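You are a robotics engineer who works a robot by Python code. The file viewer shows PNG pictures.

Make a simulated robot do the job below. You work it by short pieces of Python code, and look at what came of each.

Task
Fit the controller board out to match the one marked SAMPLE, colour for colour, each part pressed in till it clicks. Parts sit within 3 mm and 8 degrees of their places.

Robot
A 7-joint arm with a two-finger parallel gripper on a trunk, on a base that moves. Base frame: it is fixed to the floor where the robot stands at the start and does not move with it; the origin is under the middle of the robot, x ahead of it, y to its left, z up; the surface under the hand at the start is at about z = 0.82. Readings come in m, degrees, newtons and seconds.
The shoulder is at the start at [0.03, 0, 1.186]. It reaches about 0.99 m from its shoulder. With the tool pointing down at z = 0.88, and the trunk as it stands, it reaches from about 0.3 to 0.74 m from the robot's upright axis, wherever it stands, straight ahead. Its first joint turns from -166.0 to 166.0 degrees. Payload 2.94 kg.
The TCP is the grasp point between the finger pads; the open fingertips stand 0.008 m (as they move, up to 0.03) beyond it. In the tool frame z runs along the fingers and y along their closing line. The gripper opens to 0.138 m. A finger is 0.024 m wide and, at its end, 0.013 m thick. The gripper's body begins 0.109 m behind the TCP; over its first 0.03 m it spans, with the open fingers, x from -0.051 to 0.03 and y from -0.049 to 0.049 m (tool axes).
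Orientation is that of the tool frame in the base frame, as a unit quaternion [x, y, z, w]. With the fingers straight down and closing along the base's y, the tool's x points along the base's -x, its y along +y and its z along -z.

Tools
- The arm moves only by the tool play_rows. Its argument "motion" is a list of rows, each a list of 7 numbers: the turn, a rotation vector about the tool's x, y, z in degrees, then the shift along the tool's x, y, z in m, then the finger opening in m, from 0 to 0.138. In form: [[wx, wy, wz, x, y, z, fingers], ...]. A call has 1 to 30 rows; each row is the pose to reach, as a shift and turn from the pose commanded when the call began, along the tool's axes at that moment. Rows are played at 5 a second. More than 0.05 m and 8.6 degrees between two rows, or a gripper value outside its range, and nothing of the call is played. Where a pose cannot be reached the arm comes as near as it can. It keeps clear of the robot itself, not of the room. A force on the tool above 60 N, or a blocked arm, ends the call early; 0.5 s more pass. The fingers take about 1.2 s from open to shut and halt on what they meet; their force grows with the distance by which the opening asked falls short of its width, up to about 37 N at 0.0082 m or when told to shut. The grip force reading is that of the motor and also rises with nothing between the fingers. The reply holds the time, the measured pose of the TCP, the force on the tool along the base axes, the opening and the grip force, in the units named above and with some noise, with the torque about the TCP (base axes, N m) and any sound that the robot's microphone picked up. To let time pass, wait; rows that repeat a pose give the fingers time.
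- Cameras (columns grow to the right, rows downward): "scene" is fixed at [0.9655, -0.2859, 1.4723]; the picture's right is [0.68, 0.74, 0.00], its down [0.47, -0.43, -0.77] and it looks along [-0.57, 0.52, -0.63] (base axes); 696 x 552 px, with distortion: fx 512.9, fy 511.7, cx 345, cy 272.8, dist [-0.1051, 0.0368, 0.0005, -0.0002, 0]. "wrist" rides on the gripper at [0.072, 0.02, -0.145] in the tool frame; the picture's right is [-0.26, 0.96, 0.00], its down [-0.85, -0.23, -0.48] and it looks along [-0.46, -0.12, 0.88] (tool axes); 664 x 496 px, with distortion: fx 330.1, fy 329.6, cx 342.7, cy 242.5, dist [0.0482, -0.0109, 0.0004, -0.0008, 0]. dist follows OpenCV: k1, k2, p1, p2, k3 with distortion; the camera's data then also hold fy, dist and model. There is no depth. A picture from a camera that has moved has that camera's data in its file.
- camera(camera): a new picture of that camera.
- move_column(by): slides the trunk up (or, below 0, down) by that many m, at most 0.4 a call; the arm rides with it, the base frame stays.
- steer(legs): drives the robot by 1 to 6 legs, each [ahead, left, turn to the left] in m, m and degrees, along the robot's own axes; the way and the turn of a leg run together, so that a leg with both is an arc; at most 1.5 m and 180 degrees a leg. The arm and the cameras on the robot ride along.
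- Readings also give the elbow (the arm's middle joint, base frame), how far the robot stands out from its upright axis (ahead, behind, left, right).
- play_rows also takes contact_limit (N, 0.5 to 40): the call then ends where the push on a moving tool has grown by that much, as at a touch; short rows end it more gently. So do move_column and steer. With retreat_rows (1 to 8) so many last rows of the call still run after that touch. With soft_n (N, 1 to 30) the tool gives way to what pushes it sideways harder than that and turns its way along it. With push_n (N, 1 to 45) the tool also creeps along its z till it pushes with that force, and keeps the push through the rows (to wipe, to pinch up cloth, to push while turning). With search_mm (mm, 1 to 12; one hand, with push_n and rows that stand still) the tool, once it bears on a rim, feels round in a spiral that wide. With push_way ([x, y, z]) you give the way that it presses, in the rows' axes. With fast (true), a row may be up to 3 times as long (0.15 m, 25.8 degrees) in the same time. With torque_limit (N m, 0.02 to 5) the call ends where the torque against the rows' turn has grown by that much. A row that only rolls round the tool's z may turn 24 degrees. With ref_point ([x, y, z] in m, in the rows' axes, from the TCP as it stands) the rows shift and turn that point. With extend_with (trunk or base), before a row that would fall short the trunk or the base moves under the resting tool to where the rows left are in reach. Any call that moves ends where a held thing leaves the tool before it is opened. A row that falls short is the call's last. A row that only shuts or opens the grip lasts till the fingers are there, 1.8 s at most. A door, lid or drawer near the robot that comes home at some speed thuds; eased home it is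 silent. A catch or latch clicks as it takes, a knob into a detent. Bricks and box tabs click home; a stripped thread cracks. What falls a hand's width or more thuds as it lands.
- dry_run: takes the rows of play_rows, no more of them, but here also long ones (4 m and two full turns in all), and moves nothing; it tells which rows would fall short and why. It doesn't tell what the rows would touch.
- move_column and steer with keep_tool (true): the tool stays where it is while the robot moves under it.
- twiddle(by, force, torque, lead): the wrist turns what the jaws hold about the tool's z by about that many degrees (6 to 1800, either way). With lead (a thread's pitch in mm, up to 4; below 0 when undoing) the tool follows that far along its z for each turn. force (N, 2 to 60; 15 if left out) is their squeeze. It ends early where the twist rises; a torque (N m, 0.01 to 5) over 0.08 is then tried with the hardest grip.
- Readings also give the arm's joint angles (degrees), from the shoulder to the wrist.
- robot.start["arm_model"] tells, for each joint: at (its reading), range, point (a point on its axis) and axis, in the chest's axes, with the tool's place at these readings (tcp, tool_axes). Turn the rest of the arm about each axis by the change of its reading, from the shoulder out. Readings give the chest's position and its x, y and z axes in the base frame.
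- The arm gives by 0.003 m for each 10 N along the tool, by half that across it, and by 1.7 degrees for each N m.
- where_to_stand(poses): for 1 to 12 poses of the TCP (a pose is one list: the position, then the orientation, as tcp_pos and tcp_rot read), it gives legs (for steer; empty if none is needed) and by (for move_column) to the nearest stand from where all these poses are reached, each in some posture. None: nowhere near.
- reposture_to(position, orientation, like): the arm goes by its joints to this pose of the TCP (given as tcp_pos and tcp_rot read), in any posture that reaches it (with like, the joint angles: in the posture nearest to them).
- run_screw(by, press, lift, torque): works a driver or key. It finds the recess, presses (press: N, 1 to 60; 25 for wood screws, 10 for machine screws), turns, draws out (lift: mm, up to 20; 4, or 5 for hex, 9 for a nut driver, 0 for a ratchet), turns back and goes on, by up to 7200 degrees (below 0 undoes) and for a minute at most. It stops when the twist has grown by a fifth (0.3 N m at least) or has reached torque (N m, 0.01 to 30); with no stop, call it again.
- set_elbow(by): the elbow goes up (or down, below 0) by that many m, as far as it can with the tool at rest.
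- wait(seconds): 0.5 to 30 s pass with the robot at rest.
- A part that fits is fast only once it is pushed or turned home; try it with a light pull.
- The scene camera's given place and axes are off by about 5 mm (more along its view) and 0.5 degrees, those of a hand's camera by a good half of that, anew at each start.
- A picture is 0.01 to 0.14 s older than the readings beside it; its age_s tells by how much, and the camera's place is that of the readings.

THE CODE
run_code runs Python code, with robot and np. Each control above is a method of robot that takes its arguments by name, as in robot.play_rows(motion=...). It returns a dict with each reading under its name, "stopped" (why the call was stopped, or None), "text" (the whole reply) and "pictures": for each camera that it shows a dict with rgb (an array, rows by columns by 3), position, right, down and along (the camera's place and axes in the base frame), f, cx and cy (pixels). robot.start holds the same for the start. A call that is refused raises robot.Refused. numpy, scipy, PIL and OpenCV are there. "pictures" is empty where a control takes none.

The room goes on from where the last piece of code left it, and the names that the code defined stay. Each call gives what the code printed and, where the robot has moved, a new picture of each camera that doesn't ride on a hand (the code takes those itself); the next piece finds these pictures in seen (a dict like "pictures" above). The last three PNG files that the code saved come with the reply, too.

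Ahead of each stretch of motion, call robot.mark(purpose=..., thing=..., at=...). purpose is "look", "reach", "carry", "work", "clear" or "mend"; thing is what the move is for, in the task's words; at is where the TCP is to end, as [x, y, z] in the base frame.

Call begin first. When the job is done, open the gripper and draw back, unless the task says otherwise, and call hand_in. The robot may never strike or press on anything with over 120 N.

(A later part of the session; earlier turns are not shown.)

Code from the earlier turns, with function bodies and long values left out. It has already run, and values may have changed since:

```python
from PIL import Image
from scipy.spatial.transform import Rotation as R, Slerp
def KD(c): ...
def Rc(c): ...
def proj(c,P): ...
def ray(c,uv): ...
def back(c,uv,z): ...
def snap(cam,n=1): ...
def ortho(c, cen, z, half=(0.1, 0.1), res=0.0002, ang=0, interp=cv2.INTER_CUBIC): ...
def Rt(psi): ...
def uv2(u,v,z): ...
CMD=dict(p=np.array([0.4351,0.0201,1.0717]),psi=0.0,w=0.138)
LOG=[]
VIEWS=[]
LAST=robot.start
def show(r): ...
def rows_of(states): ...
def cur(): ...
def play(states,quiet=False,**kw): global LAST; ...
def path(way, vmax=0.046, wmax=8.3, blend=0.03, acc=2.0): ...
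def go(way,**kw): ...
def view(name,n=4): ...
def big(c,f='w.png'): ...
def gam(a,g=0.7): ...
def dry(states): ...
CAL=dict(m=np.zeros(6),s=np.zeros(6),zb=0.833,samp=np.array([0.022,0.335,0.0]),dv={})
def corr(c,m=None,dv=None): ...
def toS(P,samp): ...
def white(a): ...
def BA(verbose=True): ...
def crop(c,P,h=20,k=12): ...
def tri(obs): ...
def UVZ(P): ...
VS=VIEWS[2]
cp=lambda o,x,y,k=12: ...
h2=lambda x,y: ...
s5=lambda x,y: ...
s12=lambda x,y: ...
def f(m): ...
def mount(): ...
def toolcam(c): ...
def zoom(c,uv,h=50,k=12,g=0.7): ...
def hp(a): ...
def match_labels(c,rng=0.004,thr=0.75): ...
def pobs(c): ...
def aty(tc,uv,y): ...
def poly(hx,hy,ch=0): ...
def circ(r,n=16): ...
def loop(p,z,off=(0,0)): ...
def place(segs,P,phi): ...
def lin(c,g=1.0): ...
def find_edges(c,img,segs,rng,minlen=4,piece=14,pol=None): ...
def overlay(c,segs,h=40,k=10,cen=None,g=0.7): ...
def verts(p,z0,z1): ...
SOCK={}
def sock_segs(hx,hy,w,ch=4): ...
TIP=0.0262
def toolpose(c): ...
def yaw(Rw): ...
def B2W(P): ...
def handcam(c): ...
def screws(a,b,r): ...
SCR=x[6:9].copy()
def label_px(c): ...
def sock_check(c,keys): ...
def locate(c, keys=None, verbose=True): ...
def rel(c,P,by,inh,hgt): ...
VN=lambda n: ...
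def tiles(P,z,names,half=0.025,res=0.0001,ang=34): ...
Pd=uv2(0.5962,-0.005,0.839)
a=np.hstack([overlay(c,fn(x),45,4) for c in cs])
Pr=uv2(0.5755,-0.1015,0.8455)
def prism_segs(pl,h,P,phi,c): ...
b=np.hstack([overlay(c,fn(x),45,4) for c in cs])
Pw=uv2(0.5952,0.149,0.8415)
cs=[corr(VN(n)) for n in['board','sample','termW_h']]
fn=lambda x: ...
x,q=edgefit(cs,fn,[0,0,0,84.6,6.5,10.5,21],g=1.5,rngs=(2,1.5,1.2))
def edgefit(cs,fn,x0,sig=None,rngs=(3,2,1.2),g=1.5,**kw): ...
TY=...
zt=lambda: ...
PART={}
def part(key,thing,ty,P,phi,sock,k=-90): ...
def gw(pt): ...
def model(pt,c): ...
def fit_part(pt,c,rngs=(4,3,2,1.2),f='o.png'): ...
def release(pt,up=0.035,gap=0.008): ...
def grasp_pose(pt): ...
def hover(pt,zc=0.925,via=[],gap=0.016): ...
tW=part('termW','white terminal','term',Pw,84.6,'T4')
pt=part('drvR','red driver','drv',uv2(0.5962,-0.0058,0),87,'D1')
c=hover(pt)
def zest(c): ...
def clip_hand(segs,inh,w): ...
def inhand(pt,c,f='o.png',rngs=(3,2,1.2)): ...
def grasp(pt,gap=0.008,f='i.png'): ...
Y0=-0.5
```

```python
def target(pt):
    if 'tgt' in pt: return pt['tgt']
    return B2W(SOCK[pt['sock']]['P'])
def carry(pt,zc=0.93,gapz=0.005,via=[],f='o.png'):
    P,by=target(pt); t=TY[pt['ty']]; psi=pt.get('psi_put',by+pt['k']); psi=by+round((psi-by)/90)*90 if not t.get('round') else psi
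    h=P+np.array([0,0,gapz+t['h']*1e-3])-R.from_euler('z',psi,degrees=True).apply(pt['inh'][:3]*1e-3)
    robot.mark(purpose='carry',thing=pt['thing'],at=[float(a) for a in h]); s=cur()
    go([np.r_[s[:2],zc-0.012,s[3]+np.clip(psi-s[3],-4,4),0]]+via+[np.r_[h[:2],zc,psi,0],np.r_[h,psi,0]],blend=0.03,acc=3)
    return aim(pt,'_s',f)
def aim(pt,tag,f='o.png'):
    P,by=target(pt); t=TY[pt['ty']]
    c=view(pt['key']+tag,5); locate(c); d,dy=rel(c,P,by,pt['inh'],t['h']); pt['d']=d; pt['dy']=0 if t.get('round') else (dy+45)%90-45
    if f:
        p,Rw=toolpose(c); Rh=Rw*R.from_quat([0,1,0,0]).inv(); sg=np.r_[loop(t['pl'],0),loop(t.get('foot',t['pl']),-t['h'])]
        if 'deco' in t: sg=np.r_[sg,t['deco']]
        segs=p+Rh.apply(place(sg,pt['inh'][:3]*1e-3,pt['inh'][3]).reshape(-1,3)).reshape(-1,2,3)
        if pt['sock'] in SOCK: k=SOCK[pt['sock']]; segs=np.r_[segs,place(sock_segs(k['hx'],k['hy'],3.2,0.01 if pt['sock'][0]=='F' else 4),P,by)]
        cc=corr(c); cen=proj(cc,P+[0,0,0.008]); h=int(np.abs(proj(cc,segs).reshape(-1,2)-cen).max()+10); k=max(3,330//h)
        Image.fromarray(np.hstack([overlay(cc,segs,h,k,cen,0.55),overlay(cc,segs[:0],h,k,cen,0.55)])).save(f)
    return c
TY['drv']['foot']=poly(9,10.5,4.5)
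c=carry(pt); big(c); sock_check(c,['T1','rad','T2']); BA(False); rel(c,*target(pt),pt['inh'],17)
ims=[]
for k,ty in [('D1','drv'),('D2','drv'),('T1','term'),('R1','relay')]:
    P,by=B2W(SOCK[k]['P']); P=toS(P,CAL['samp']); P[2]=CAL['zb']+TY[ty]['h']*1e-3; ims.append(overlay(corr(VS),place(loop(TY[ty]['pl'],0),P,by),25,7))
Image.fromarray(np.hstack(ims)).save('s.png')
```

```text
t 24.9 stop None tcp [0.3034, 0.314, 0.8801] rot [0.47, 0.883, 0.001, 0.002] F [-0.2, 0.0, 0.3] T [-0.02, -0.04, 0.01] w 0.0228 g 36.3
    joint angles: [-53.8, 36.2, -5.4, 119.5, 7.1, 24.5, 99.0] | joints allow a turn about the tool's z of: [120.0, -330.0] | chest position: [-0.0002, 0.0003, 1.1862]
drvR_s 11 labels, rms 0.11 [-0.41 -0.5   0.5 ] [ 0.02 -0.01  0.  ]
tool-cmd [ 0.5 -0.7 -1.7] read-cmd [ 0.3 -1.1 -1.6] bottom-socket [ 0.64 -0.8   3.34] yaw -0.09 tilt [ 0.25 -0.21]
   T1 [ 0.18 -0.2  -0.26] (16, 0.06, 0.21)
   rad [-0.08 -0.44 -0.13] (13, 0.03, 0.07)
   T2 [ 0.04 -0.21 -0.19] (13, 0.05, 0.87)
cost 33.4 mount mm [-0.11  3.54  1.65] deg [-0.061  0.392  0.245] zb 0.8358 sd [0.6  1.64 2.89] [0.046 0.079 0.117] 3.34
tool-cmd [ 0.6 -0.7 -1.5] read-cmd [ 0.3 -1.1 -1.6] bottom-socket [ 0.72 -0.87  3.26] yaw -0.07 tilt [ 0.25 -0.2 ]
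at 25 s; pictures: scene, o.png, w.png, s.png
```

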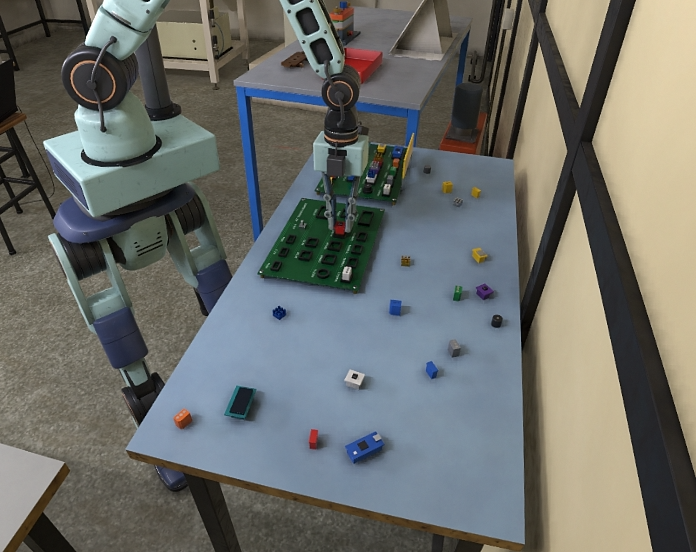

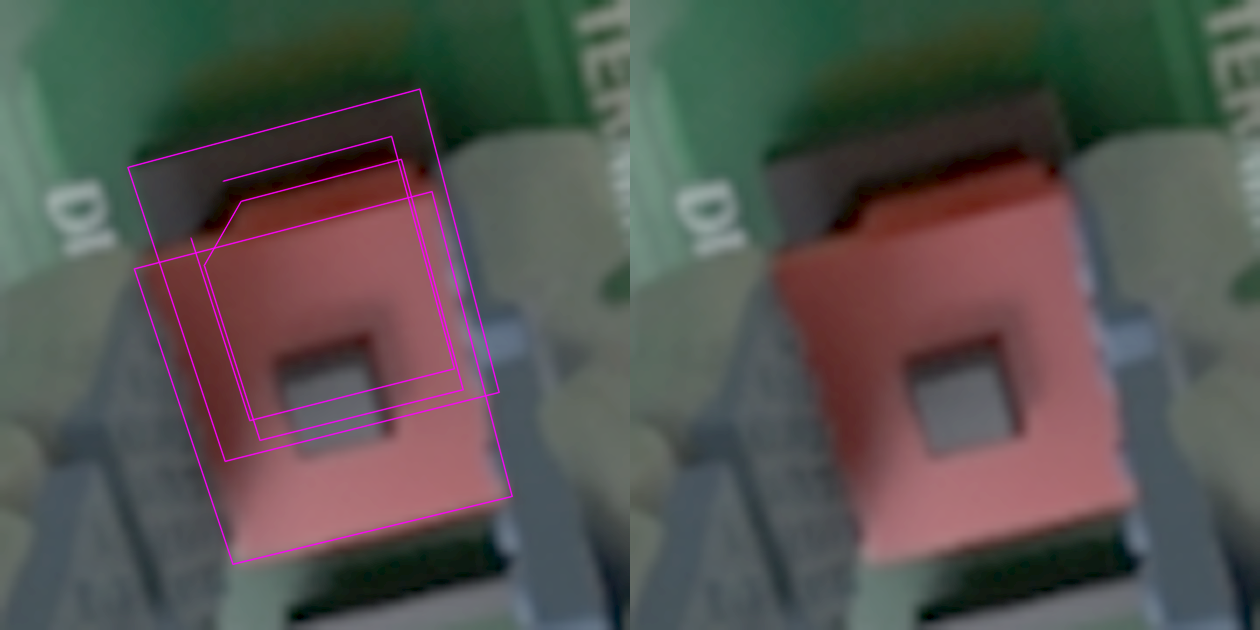

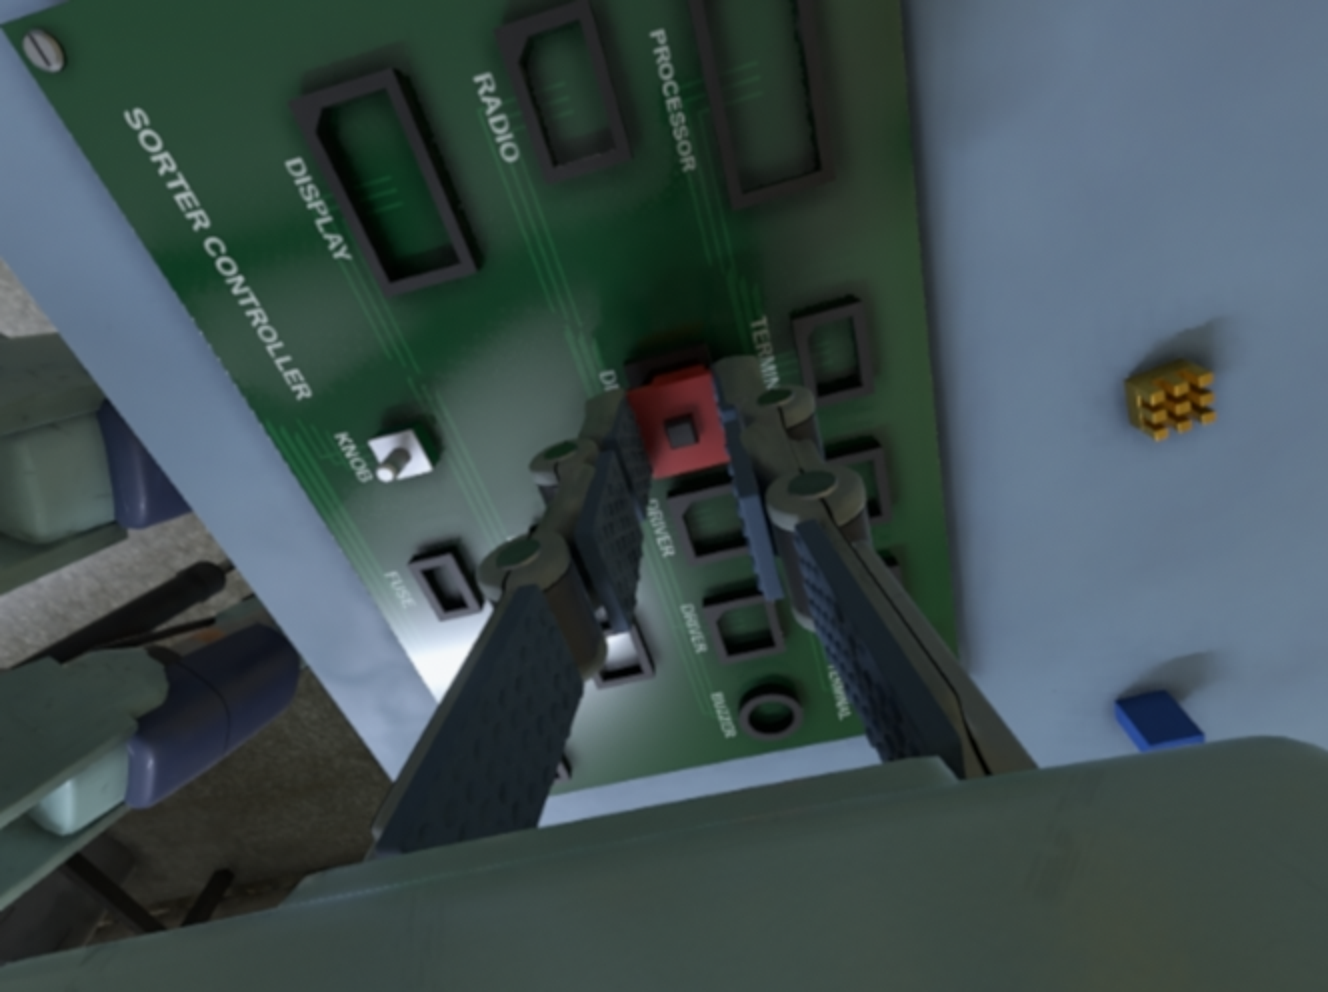

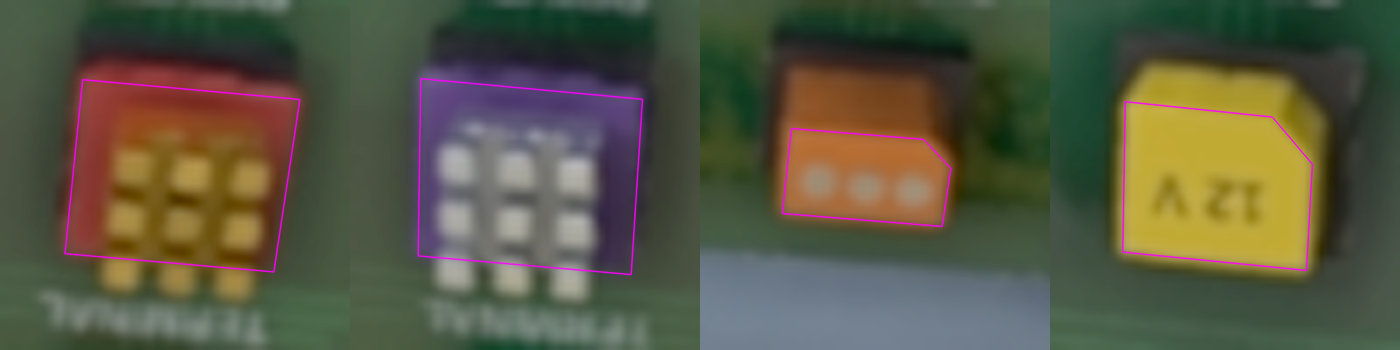

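```python
def align(pt,gain=1.25,zgap=0.0012,tag='_a'):
    s=cur(); s[:2]-=gain*pt['d'][:2]; s[2]-=max(pt['d'][2]-zgap,0); s[3]-=pt['dy'] if abs(pt['dy'])>0.25 else 0
    robot.mark(purpose='work',thing=pt['thing'],at=[float(a) for a in s[:3]-[0,0,0.007]])
    go([s]); return aim(pt,tag,None)
def press(pt,F=20,mm=2):
    r=play([cur()]*3,push_n=F,search_mm=mm); aim(pt,'_p','p.png'); return r
def pull(pt,up=0.0022):
    z0=pt['d'][2]; s=cur(); s[2]+=up
    r=play([s]*3,contact_limit=8); aim(pt,'_pull',None); VIEWS[-1]['obs']=[]
    print('PULL force',r.get('mean force'),'rose mm',round((pt['d'][2]-z0)*1e3,2)); return r
align(pt); r=press(pt)
if 'heard' in r['text']: pull(pt)
```

```text
t 25.7 stop None tcp [0.3028, 0.315, 0.8783] rot [0.469, 0.883, 0.0, 0.002] F [0.7, 0.4, -0.4] T [0.02, 0.02, -0.01] w 0.0228 g 36.6
    joint angles: [-53.9, 36.4, -5.3, 119.5, 7.1, 24.2, 99.1] | joints allow a turn about the tool's z of: [120.0, -330.0] | chest position: [-0.0002, 0.0003, 1.1861]
drvR_a 10 labels, rms 0.04 [-0.21 -0.49  1.05] [-0.09  0.2  -0.05]
tool-cmd [ 0.5 -0.2 -1. ] read-cmd [ 1.2 -0.9 -1.3] bottom-socket [-0.13  0.66  1.69] yaw 0.02 tilt [ 0.29 -0.25]
t 28.5 stop stopped in row 3: it sank and bears again, or is held from two sides; the commanded pose is now the measured one tcp [0.302, 0.3143, 0.8713] rot [0.47, 0.883, -0.006, -0.003] F [-2.0, -1.4, 3.9] T [-0.07, -0.05, 0.0] w 0.0228 g 37.0
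    mean force: [-0.54, -1.42, 7.75] | joint angles: [-53.4, 37.9, -5.0, 118.5, 7.5, 24.7, 98.6] | joints allow a turn about the tool's z of: [120.0, -330.0] | the tool went since the first touch: [0.0003, -0.0003, -0.0008] | chest position: [-0.0005, -0.0001, 1.1859] | heard: snap | stopped in row 3: it sank and bears again, or is held from two sides; the commanded pose is now the measured one
drvR_p 10 labels, rms 0.04 [-0.06  1.3   0.67] [-0.01  0.08 -0.  ]
tool-cmd [ 0.5 -0.1 -0.5] read-cmd [0. 0. 0.] bottom-socket [-0.63 -0.24 -6.09] yaw -0.07 tilt [-0.63 -0.13]
t 29.2 stop None tcp [0.302, 0.3144, 0.8713] rot [0.47, 0.883, -0.006, -0.003] F [-1.4, -2.4, -4.7] T [0.0, -0.04, -0.06] w 0.0228 g 37.3
    mean force: [-1.84, -1.93, -5.21] | joint angles: [-53.4, 37.8, -5.0, 118.6, 7.5, 24.7, 98.6] | joints allow a turn about the tool's z of: [120.0, -330.0] | chest position: [-0.0001, 0.0004, 1.186]
drvR_pull 10 labels, rms 0.04 [0.05 1.2  0.64] [-0.03  0.06 -0.01]
tool-cmd [ 0.5 -0.1 -2.6] read-cmd [ 0.1  0.1 -2.2] bottom-socket [-0.67 -0.32 -6.04] yaw -0.07 tilt [-0.68 -0.14]
PULL force [-1.84, -1.93, -5.21] rose mm 0.05
at 29 s; pictures: scene, p.png
```

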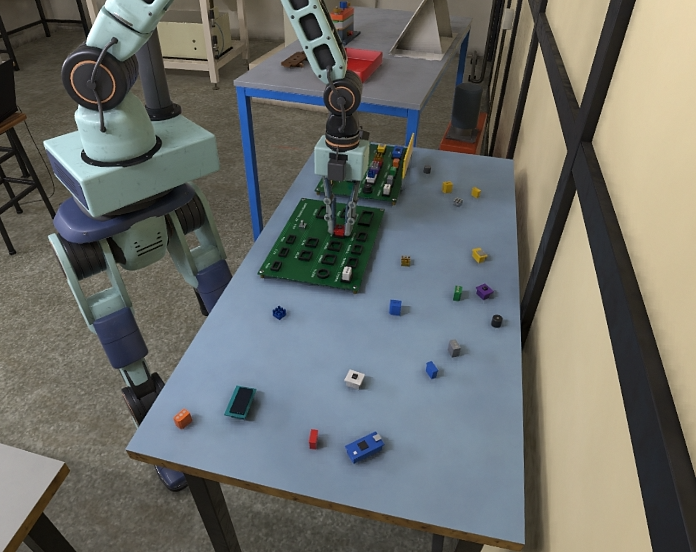

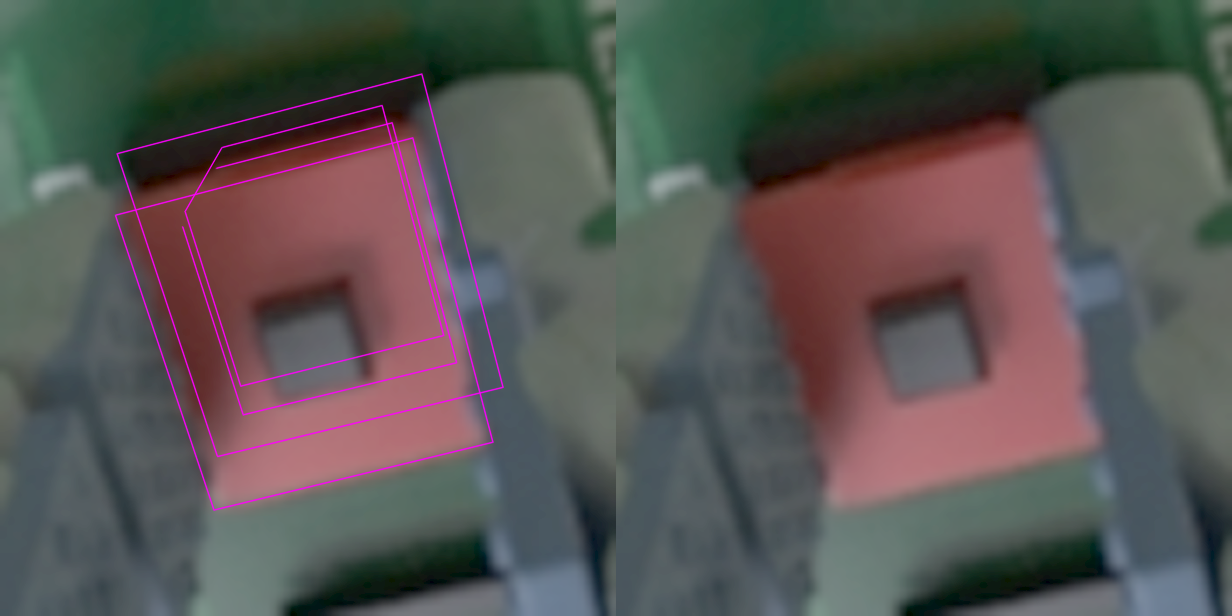

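```python
Y0=-0.1
Image.fromarray(tiles(uv2(0.572,0.042,0),0.836,['board','drvR_h','drvR_s'],0.02,0.00008)).save('o.png')
# boss, in the part's frame
for n in ['drvR_c','drvR_s']:
    hc=handcam(VN(n)); ih=pt['inh']
    fn=lambda x: place(loop(poly(x[2],x[3]),3,x[:2]),ih[:3]*1e-3,90)
    x,q=edgefit(hc,fn,[1,0,3.7,3.7],rngs=(1.5,1.2,1)); print(n,x.round(2),q)
a=overlay(hc,np.r_[fn(x),place(loop(poly(x[2],x[3]),0,x[:2]),ih[:3]*1e-3,90)],16,16); b=overlay(hc,fn(x)[:0],16,16,proj(hc,np.r_[fn(x),place(loop(poly(x[2],x[3]),0,x[:2]),ih[:3]*1e-3,90)]).reshape(-1,2).mean(0))
def pins(p,h): return np.concatenate([loop(poly(h,h),0,(i*p,j*p)) for i in(-1,0,1) for j in(-1,0,1)])
ims=[a,b]
for k in ['D1','D2']:
    P,by=B2W(SOCK[k]['P']); P=toS(P,CAL['samp']); P[2]=CAL['zb']+0.031
    fn=lambda x: place(pins(x[2],x[3]),P+uv2(x[0],x[1],0)*1e-3,by)
    x,q=edgefit(corr(VS),fn,[0.5,0,6.5,2],rngs=(2,1.2,1),minlen=3); print(k,x.round(2),q)
ims.append(overlay(corr(VS),fn(x),16,16))
Image.fromarray(np.hstack(ims)).save('s.png')
```

```text
drvR_c [ 0.35 -0.04  4.05  3.74] (3, 0.0, 0.0)
drvR_s [ 0.85 -0.21  3.74  3.91] (3, 0.0, 0.0)
D1 [-0.06 -0.03  6.7   1.9 ] (36, 0.12, 0.33)
D2 [-0.27 -0.1   6.7   1.88] (36, 0.14, 0.37)
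at 29 s; pictures: o.png, s.png
```

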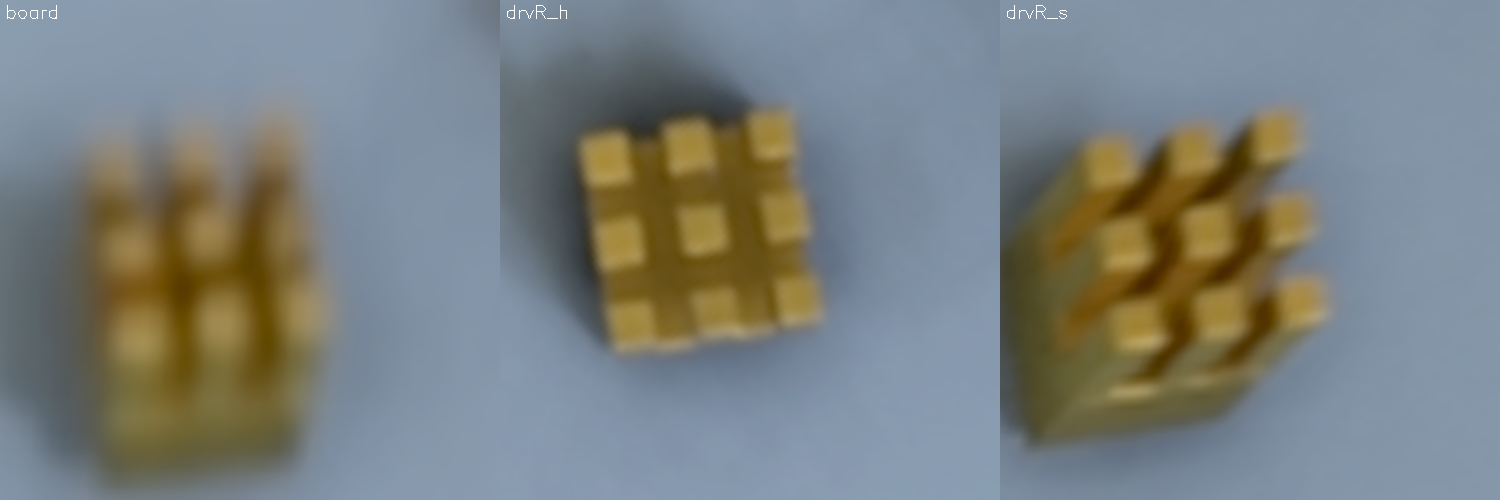

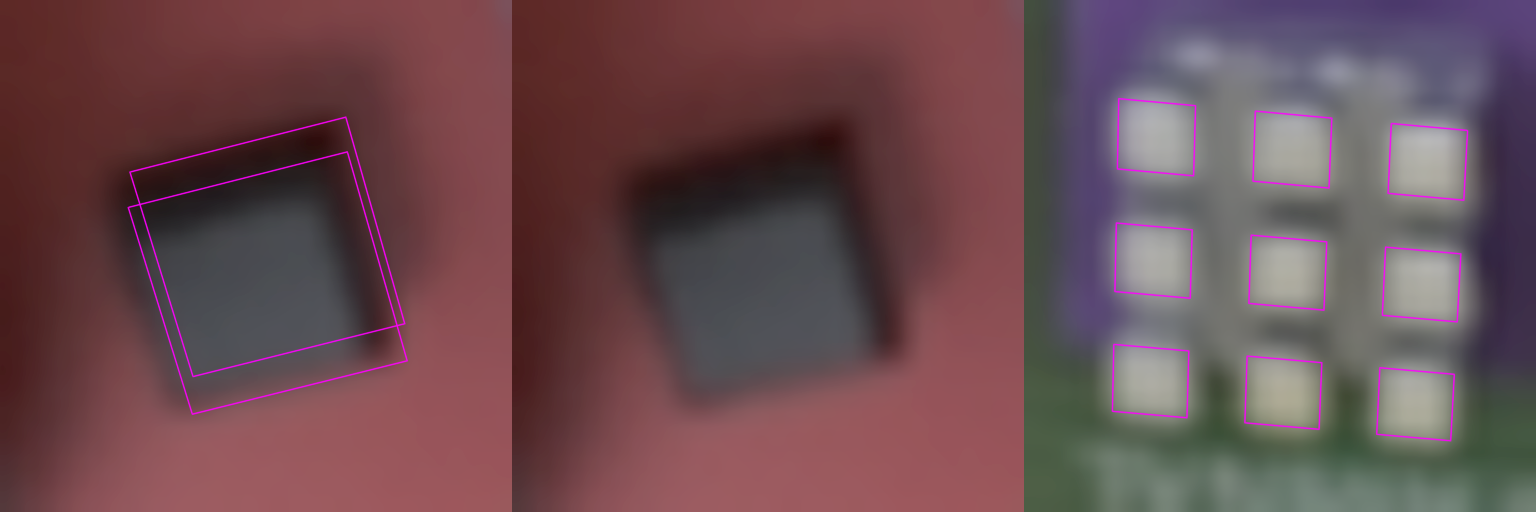

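```python
TY['hs']=dict(pl=poly(8.5,8.5),h=13.7,d=10,prism=True,only=pins(6.7,1.8))
Ph=uv2(0.5735,0.0456,0.8355)
fn=lambda x: place(pins(6.7,1.8),Ph+x[:3]*1e-3,x[3])
x,q=edgefit([corr(VN(n)) for n in['board','drvR_s','drvR_p']],fn,[0,0,0,42.5],rngs=(1.5,1.2,1),minlen=2); print(UVZ(Ph+x[:3]*1e-3),x.round(2),q,zt())
def clip_hand(segs,inh,w):
    out=[]
    for s,h in zip(segs,place(segs,inh[:3]*1e-3,inh[3])*1e3):
        t=np.linspace(0,1,41); q=h[0]+t[:,None]*(h[1]-h[0]); fr=np.clip((q[:,0]+12.5)/(q[:,0]+72),0,1)
        ok=((q[:,1]+fr*(22-q[:,1])<w*500-1.5)&(q[:,1]>-w*500+1.0))|(q[:,0]<-13.5)
        ok[np.argmax(ok):]&=np.cumprod(ok[np.argmax(ok):]).astype(bool)
        if ok.sum()>8: out.append([s[0]+t[ok].min()*(s[1]-s[0]),s[0]+t[ok].max()*(s[1]-s[0])])
    return np.array(out)
def target(pt):
    if 'tgt' in pt: return pt['tgt']
    if pt['ty']=='hs':
        P,by=B2W(SOCK[pt['sock'][1:]]['P']); P[2]=CAL['zb']+0.021; return P,by
    return B2W(SOCK[pt['sock']]['P'])
release(pt)
pt=part('hsG','gold heat sink','hs',Ph+x[:3]*1e-3,x[3],'hD1')
c=hover(pt); fit_part(pt,c,(2.5,2,1.2)); big(c)
```

```text
[0.574  0.045  0.8352] [ 0.75 -0.17 -0.25 42.6 ] (108, 0.14, 0.63) 0.822041981083738
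t 31.2 stop None tcp [0.3027, 0.3166, 0.9068] rot [0.47, 0.883, -0.006, -0.003] F [0.1, -0.9, -0.8] T [0.02, -0.04, 0.01] w 0.0304 g 0.0
    joint angles: [-54.2, 33.0, -6.1, 118.7, 6.9, 29.3, 99.1] | joints allow a turn about the tool's z of: [120.0, -330.0] | chest position: [-0.0002, 0.0003, 1.1861]
t 33.0 stop None tcp [0.4521, 0.3599, 0.876] rot [0.403, 0.915, -0.008, -0.003] F [0.2, -0.4, -0.3] T [0.01, -0.01, -0.03] w 0.0336 g 0.0
    joint angles: [-43.4, 50.9, -4.4, 87.5, 5.0, 42.8, 84.4] | joints allow a turn about the tool's z of: [120.0, -300.0] | chest position: [-0.0002, 0.0004, 1.1861]
hsG_h 3 labels, rms 0.05 [1.31 0.69 0.37] [ 0.04  0.08 -0.06]
hsG [0.5737 0.0452 0.8357] [-3.50e-01  1.00e-02  4.25e+01] (36, 0.1, 1.26)
at 33 s; pictures: scene, o.png, w.png
```

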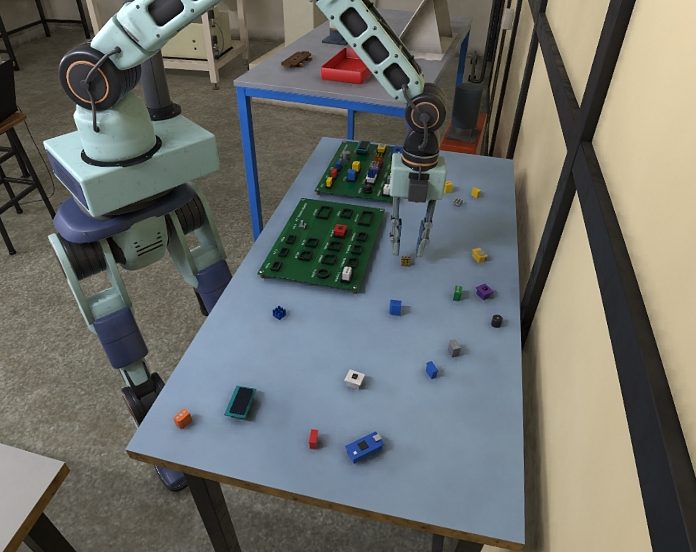

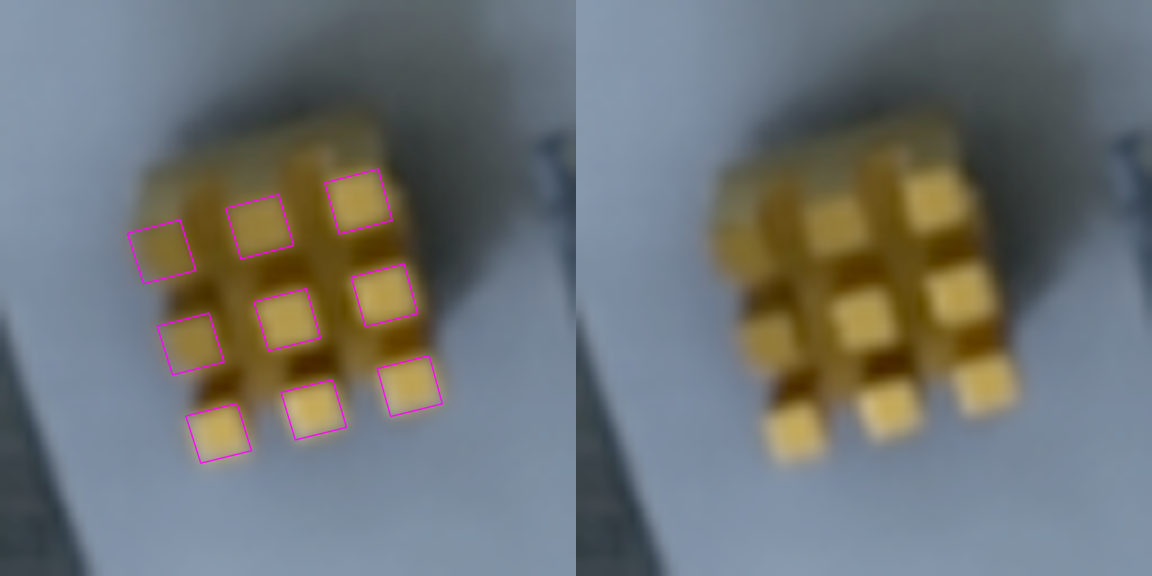

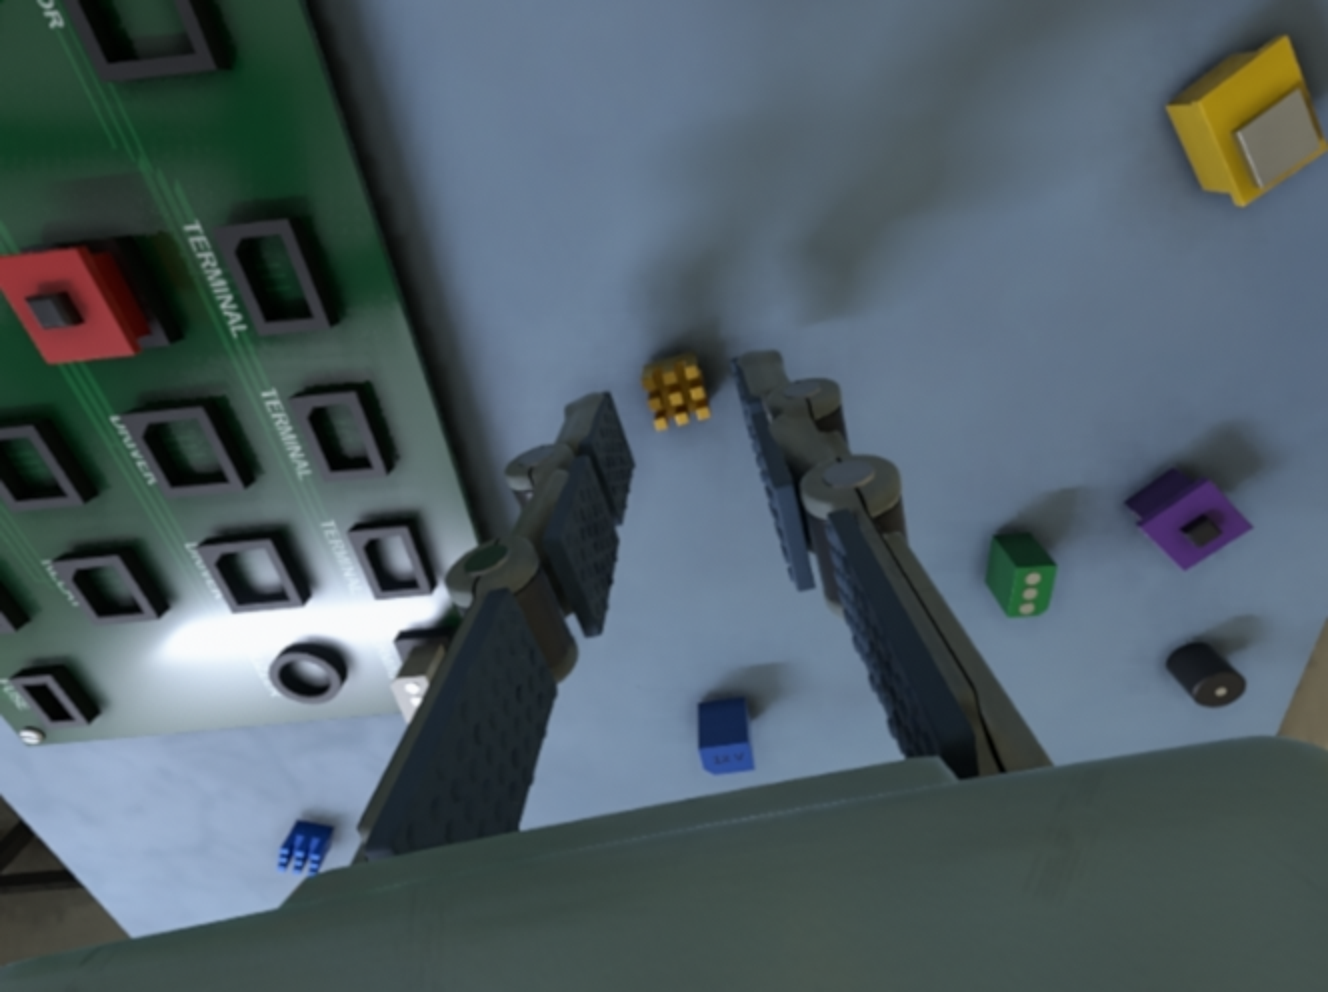

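```python
i=max(j for j,l in enumerate(LOG) if 'push_n' in l[1]); r0=LOG[i][2]; psi0=LOG[i][0][-1][3]
R0=R.from_quat(r0['tcp_rot']); E=R0*Rt(psi0).inv()
CMD['p']=np.array(r0['tcp_pos'])+E.apply(CMD['p']-r0['tcp_pos']); CMD['R']=E*Rt(CMD['psi'])
print(CMD['p'],CMD['R'].as_quat().round(4),LAST['tcp_pos'],toolpose(c)[0],toolpose(c)[1].as_quat().round(4))
def rots_of(states,level):
    E=(CMD['R']*Rt(CMD['psi']).inv()).as_rotvec(); n=len(states)
    return [R.from_rotvec(E*(max(0,1-(i+1)/min(n,3)) if level else 1))*Rt(s[3]) for i,s in enumerate(states)]
def rows_of(states,level=True):
    Ri=CMD['R'].inv()
    return [[round(float(x),6) for x in np.r_[(Ri*Rr).as_rotvec(degrees=True),Ri.apply(np.array(s[:3])-CMD['p']),np.clip(s[4],0,0.138)]] for s,Rr in zip(states,rots_of(states,level))]
def play(states,quiet=False,level=False,**kw):
    global LAST
    states=[np.array(s,float) for s in states]
    r=robot.play_rows(motion=rows_of(states,level),**kw); LAST=r; s=states[-1]
    if r['stopped'] is None and 'push_n' not in kw: CMD.update(R=rots_of(states,level)[-1],p=s[:3].copy(),psi=s[3],w=s[4])
    else:
        Rm=R.from_quat(r['tcp_rot']); CMD.update(p=np.array(r['tcp_pos']),R=Rm,psi=s[3]+(yaw(Rm)-s[3]+180)%360-180,w=s[4])
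    LOG.append((states,kw,{k:v for k,v in r.items() if k!='pictures'}))
    if not quiet: show(r)
    return r
def go(way,**kw):
    st=path(way,**kw)
    while st:
        n=0
        while n<min(30,len(st)) and abs(st[n][3]-CMD['psi'])<178: n+=1
        r=play(st[:n],level=True); st=st[n:]
        if r['stopped']: raise RuntimeError('stopped: '+str(r['stopped']))
    return r
def show(r):
    print('t',r['time'],'tcp',r['tcp_pos'],'rot',r['tcp_rot'],'F',r.get('mean force',r['force']),'w',r['width'],'g',r['grip_force'],'J',[round(a) for a in r['joint angles']],' | '.join(l for l in r['text'].split('\n') if l.split(':')[0] not in('time','tcp_pos','tcp_rot','force','mean force','ft_torque','width','grip_force','elbow','trunk travel left (down, up)','stands out','chest axes','chest position','joint angles',"joints allow a turn about the tool's z of",'robot x, y, heading')))
grasp(pt)
P,by=B2W(SOCK['D1']['P']); P[2]=CAL['zb']+0.017; cc=corr(VN('hsG_h'))
sg=place(np.r_[loop(poly(11.5,13),0),loop(poly(4,4),0),loop(poly(3.3,3.3),4)],P,by)
Image.fromarray(np.hstack([overlay(cc,sg,36,9,(36,152)),overlay(cc,sg[:0],36,9,(36,152))])).save('o.png')
```

```text
[0.4508468  0.35820361 0.87797435] [ 0.4025  0.9154 -0.0058 -0.0034] [0.4521, 0.3599, 0.876] [0.45259647 0.35953036 0.87639965] [ 0.4028  0.9153 -0.0075 -0.0042]
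t 34.2 tcp [0.4509, 0.3587, 0.8506] rot [0.403, 0.915, -0.001, -0.001] F [-0.1, -0.1, 0.0] w 0.0264 g 0.0 J [-43, 53, -4, 88, 5, 39, 84] 
t 35.0 tcp [0.4509, 0.3587, 0.8506] rot [0.403, 0.915, -0.001, -0.001] F [-0.29, -0.18, -0.06] w 0.0172 g 37.2 J [-43, 53, -4, 88, 5, 39, 84] 
hsG_c 2 labels, rms 0.01 [ 0.59  1.25 -0.01] [-0.02  0.03 -0.05]
z 0.8504 0.8506 0.8519 x guess -0.39
in hand [  0.1   -0.21 -15.23  89.98] (22, 0.16, 0.92)
at 35 s; pictures: scene, i.png, o.png
```

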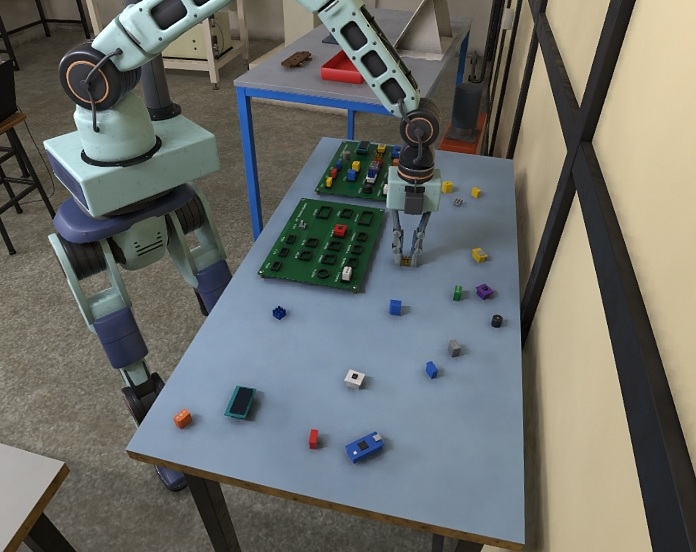

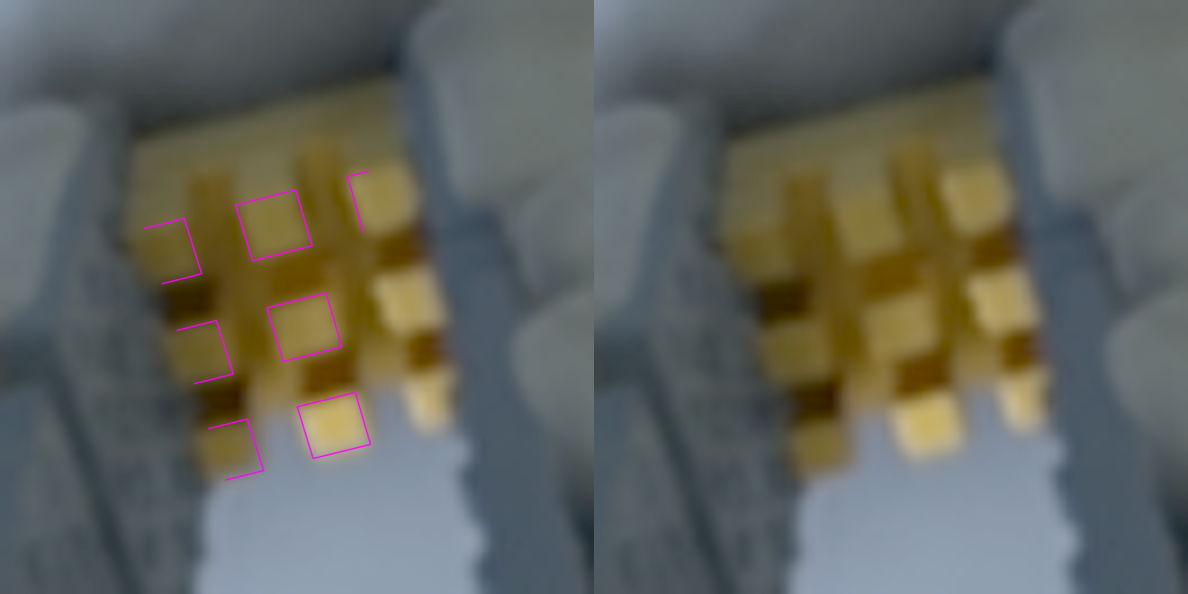

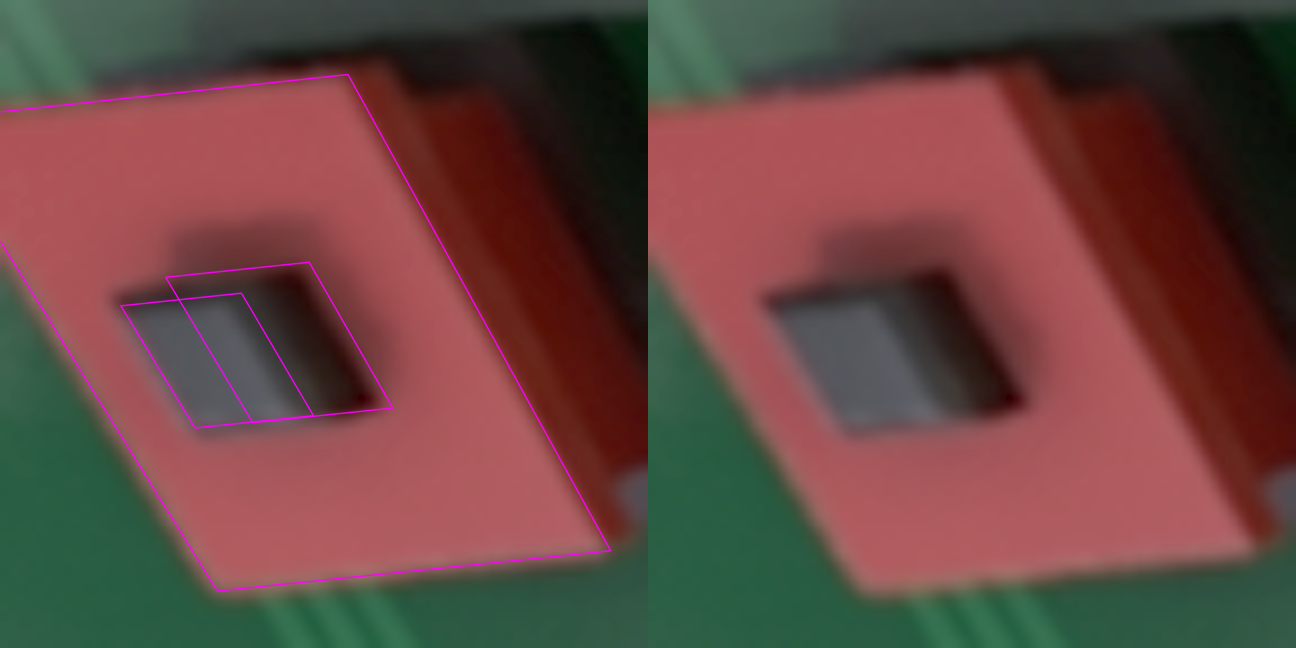

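```python
def seat(pt,F=20,gain=0.85):
    assert np.linalg.norm(pt['d'][:2])<0.004 and len(VIEWS[-1]['obs'])>=3
    align(pt,gain)
    if np.linalg.norm(pt['d'][:2])>0.0008: align(pt,gain,0.0008,'_a2')
    r=press(pt,F)
    if 'heard' in r['text']: r=pull(pt)
    return r
c=carry(pt,zc=0.925); r=seat(pt)
```

```text
t 37.0 tcp [0.3026, 0.3155, 0.8881] rot [0.465, 0.885, -0.002, 0.0] F [0.6, -0.3, -0.4] w 0.0172 g 37.1 J [-55, 35, -6, 119, 8, 26, 98] 
hsG_s 9 labels, rms 0.05 [-0.6  -0.18 -0.58] [-0.03  0.14 -0.01]
tool-cmd [ 1.2  0.  -2.1] read-cmd [ 0.6  0.3 -2.7] bottom-socket [ 1.13 -0.05  2.89] yaw 0.32 tilt [-0.1  -0.16]
t 37.7 tcp [0.3026, 0.3149, 0.8885] rot [0.47, 0.882, -0.001, 0.0] F [-0.1, -0.6, 0.1] w 0.0172 g 36.7 J [-55, 36, -7, 119, 8, 26, 98] 
hsG_a 9 labels, rms 0.03 [-0.95  0.67  0.29] [-0.11  0.04 -0.03]
tool-cmd [ 1.9 -0.2 -1.3] read-cmd [ 1.2 -0.3 -0.6] bottom-socket [ 0.9  -0.28  1.98] yaw -0.16 tilt [-0.12 -0.15]
t 38.3 tcp [0.3018, 0.3153, 0.8864] rot [0.47, 0.882, -0.001, 0.0] F [-0.4, 0.5, 0.7] w 0.0172 g 36.9 J [-55, 35, -6, 119, 8, 26, 98] 
hsG_a2 9 labels, rms 0.04 [-0.41 -1.05  0.53] [-0.03  0.06 -0.  ]
tool-cmd [ 2.3 -0.5 -0.8] read-cmd [ 1.6  0.3 -1.5] bottom-socket [ 0.49 -0.27  1.35] yaw -0.17 tilt [-0.11 -0.14]
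t 40.3 tcp [0.3025, 0.3152, 0.8814] rot [0.471, 0.882, -0.006, -0.001] F [-0.83, -1.09, 7.39] w 0.0172 g 37.3 J [-55, 36, -6, 119, 9, 26, 98] the tool went since the first touch: [0.0001, 0.0003, -0.001] | heard: snap, pop | stopped in row 3: it sank and bears again, or is held from two sides; the commanded pose is now the measured one
hsG_p 9 labels, rms 0.04 [-0.54  0.47  0.8 ] [-0.11 -0.01 -0.03]
tool-cmd [-0.  -0.2 -0. ] read-cmd [0. 0. 0.] bottom-socket [-0.03 -0.2  -4.41] yaw -0.12 tilt [-0.72 -0.23]
t 41.0 tcp [0.3023, 0.3152, 0.884] rot [0.471, 0.882, -0.005, -0.001] F [-0.31, -0.26, 0.31] w 0.0172 g 36.3 J [-55, 36, -6, 119, 9, 26, 98] 
hsG_pull 9 labels, rms 0.04 [ 0.1  -0.29  0.57] [ 0.01  0.02 -0.03]
tool-cmd [-0.2 -0.2 -0. ] read-cmd [-0.2  0.1  0.4] bottom-socket [-0.1  -0.21 -2.19] yaw -0.13 tilt [-0.51 -0.22]
PULL force [-0.31, -0.26, 0.31] rose mm 2.22
at 41 s; pictures: scene, o.png, p.png
```

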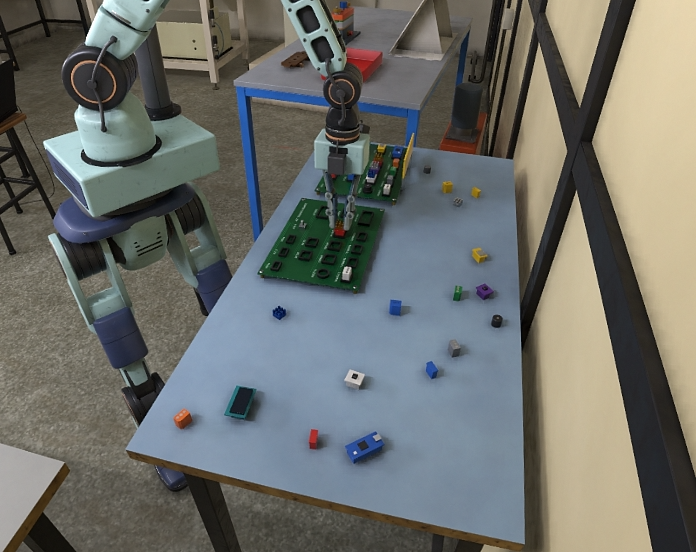

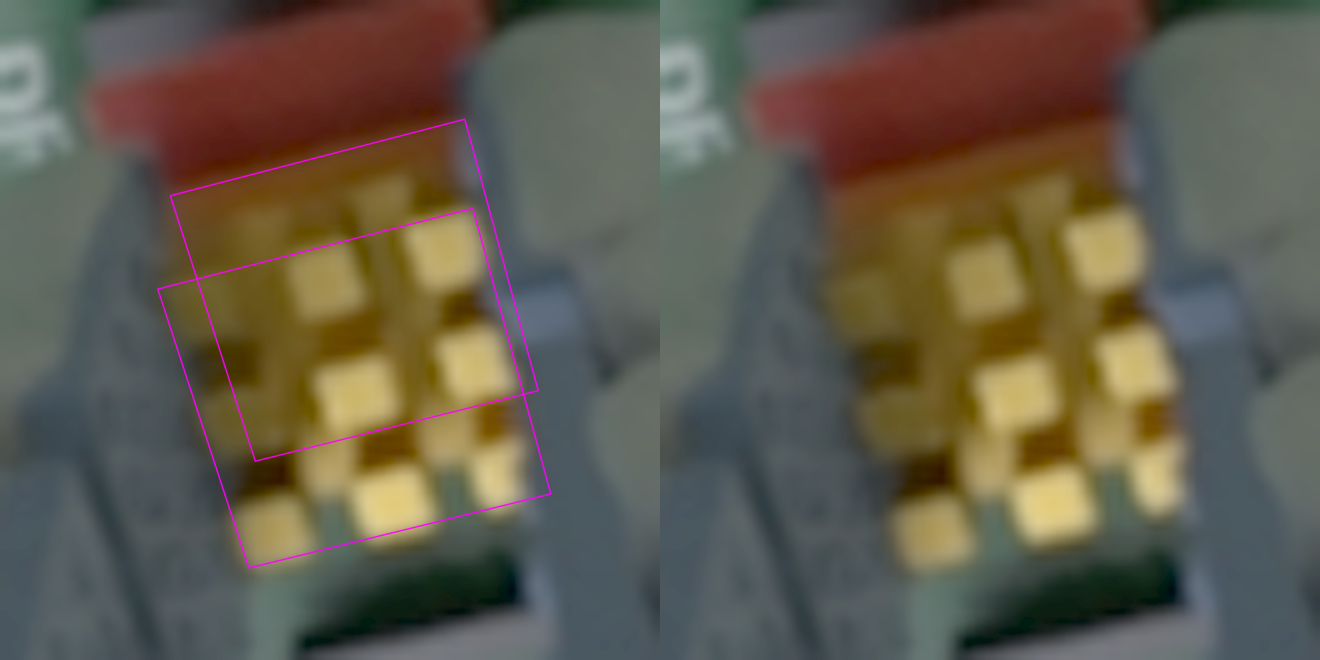

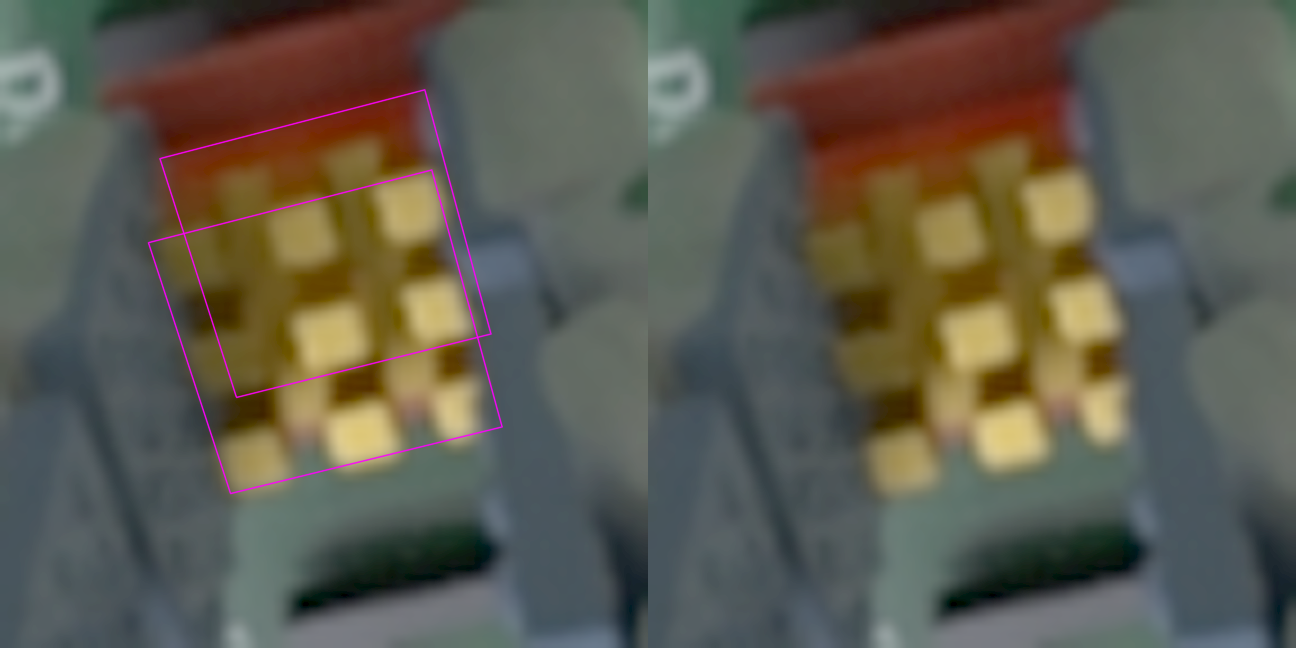

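```python
P,by=B2W(SOCK['D1']['P']); Pq=P.copy(); Pq[2]=CAL['zb']+0.017
sg=np.r_[place(loop(poly(11.5,13),0),Pq,by),place(loop(poly(12.4,13.9),0),P,by)]
cs=[corr(VN(n)) for n in['hsG_a2','hsG_p','hsG_pull']]
Image.fromarray(np.vstack([np.hstack([overlay(cc,s,32,8,(338,202),0.55) for cc in cs]) for s in(sg,sg[:0])])).save('o.png')
for l in LOG[-2:]: print(l[2]['force'],l[2]['ft_torque'],l[2]['joint angles'])
```

```text
[-0.2, -0.1, -0.1] [-0.04, 0.04, -0.01] [-54.7, 36.5, -6.5, 118.6, 8.7, 26.2, 97.8]
[-0.7, 1.7, 0.0] [-0.03, 0.05, 0.01] [-54.8, 36.1, -6.5, 118.7, 8.6, 26.3, 97.8]
at 41 s; pictures: o.png
```

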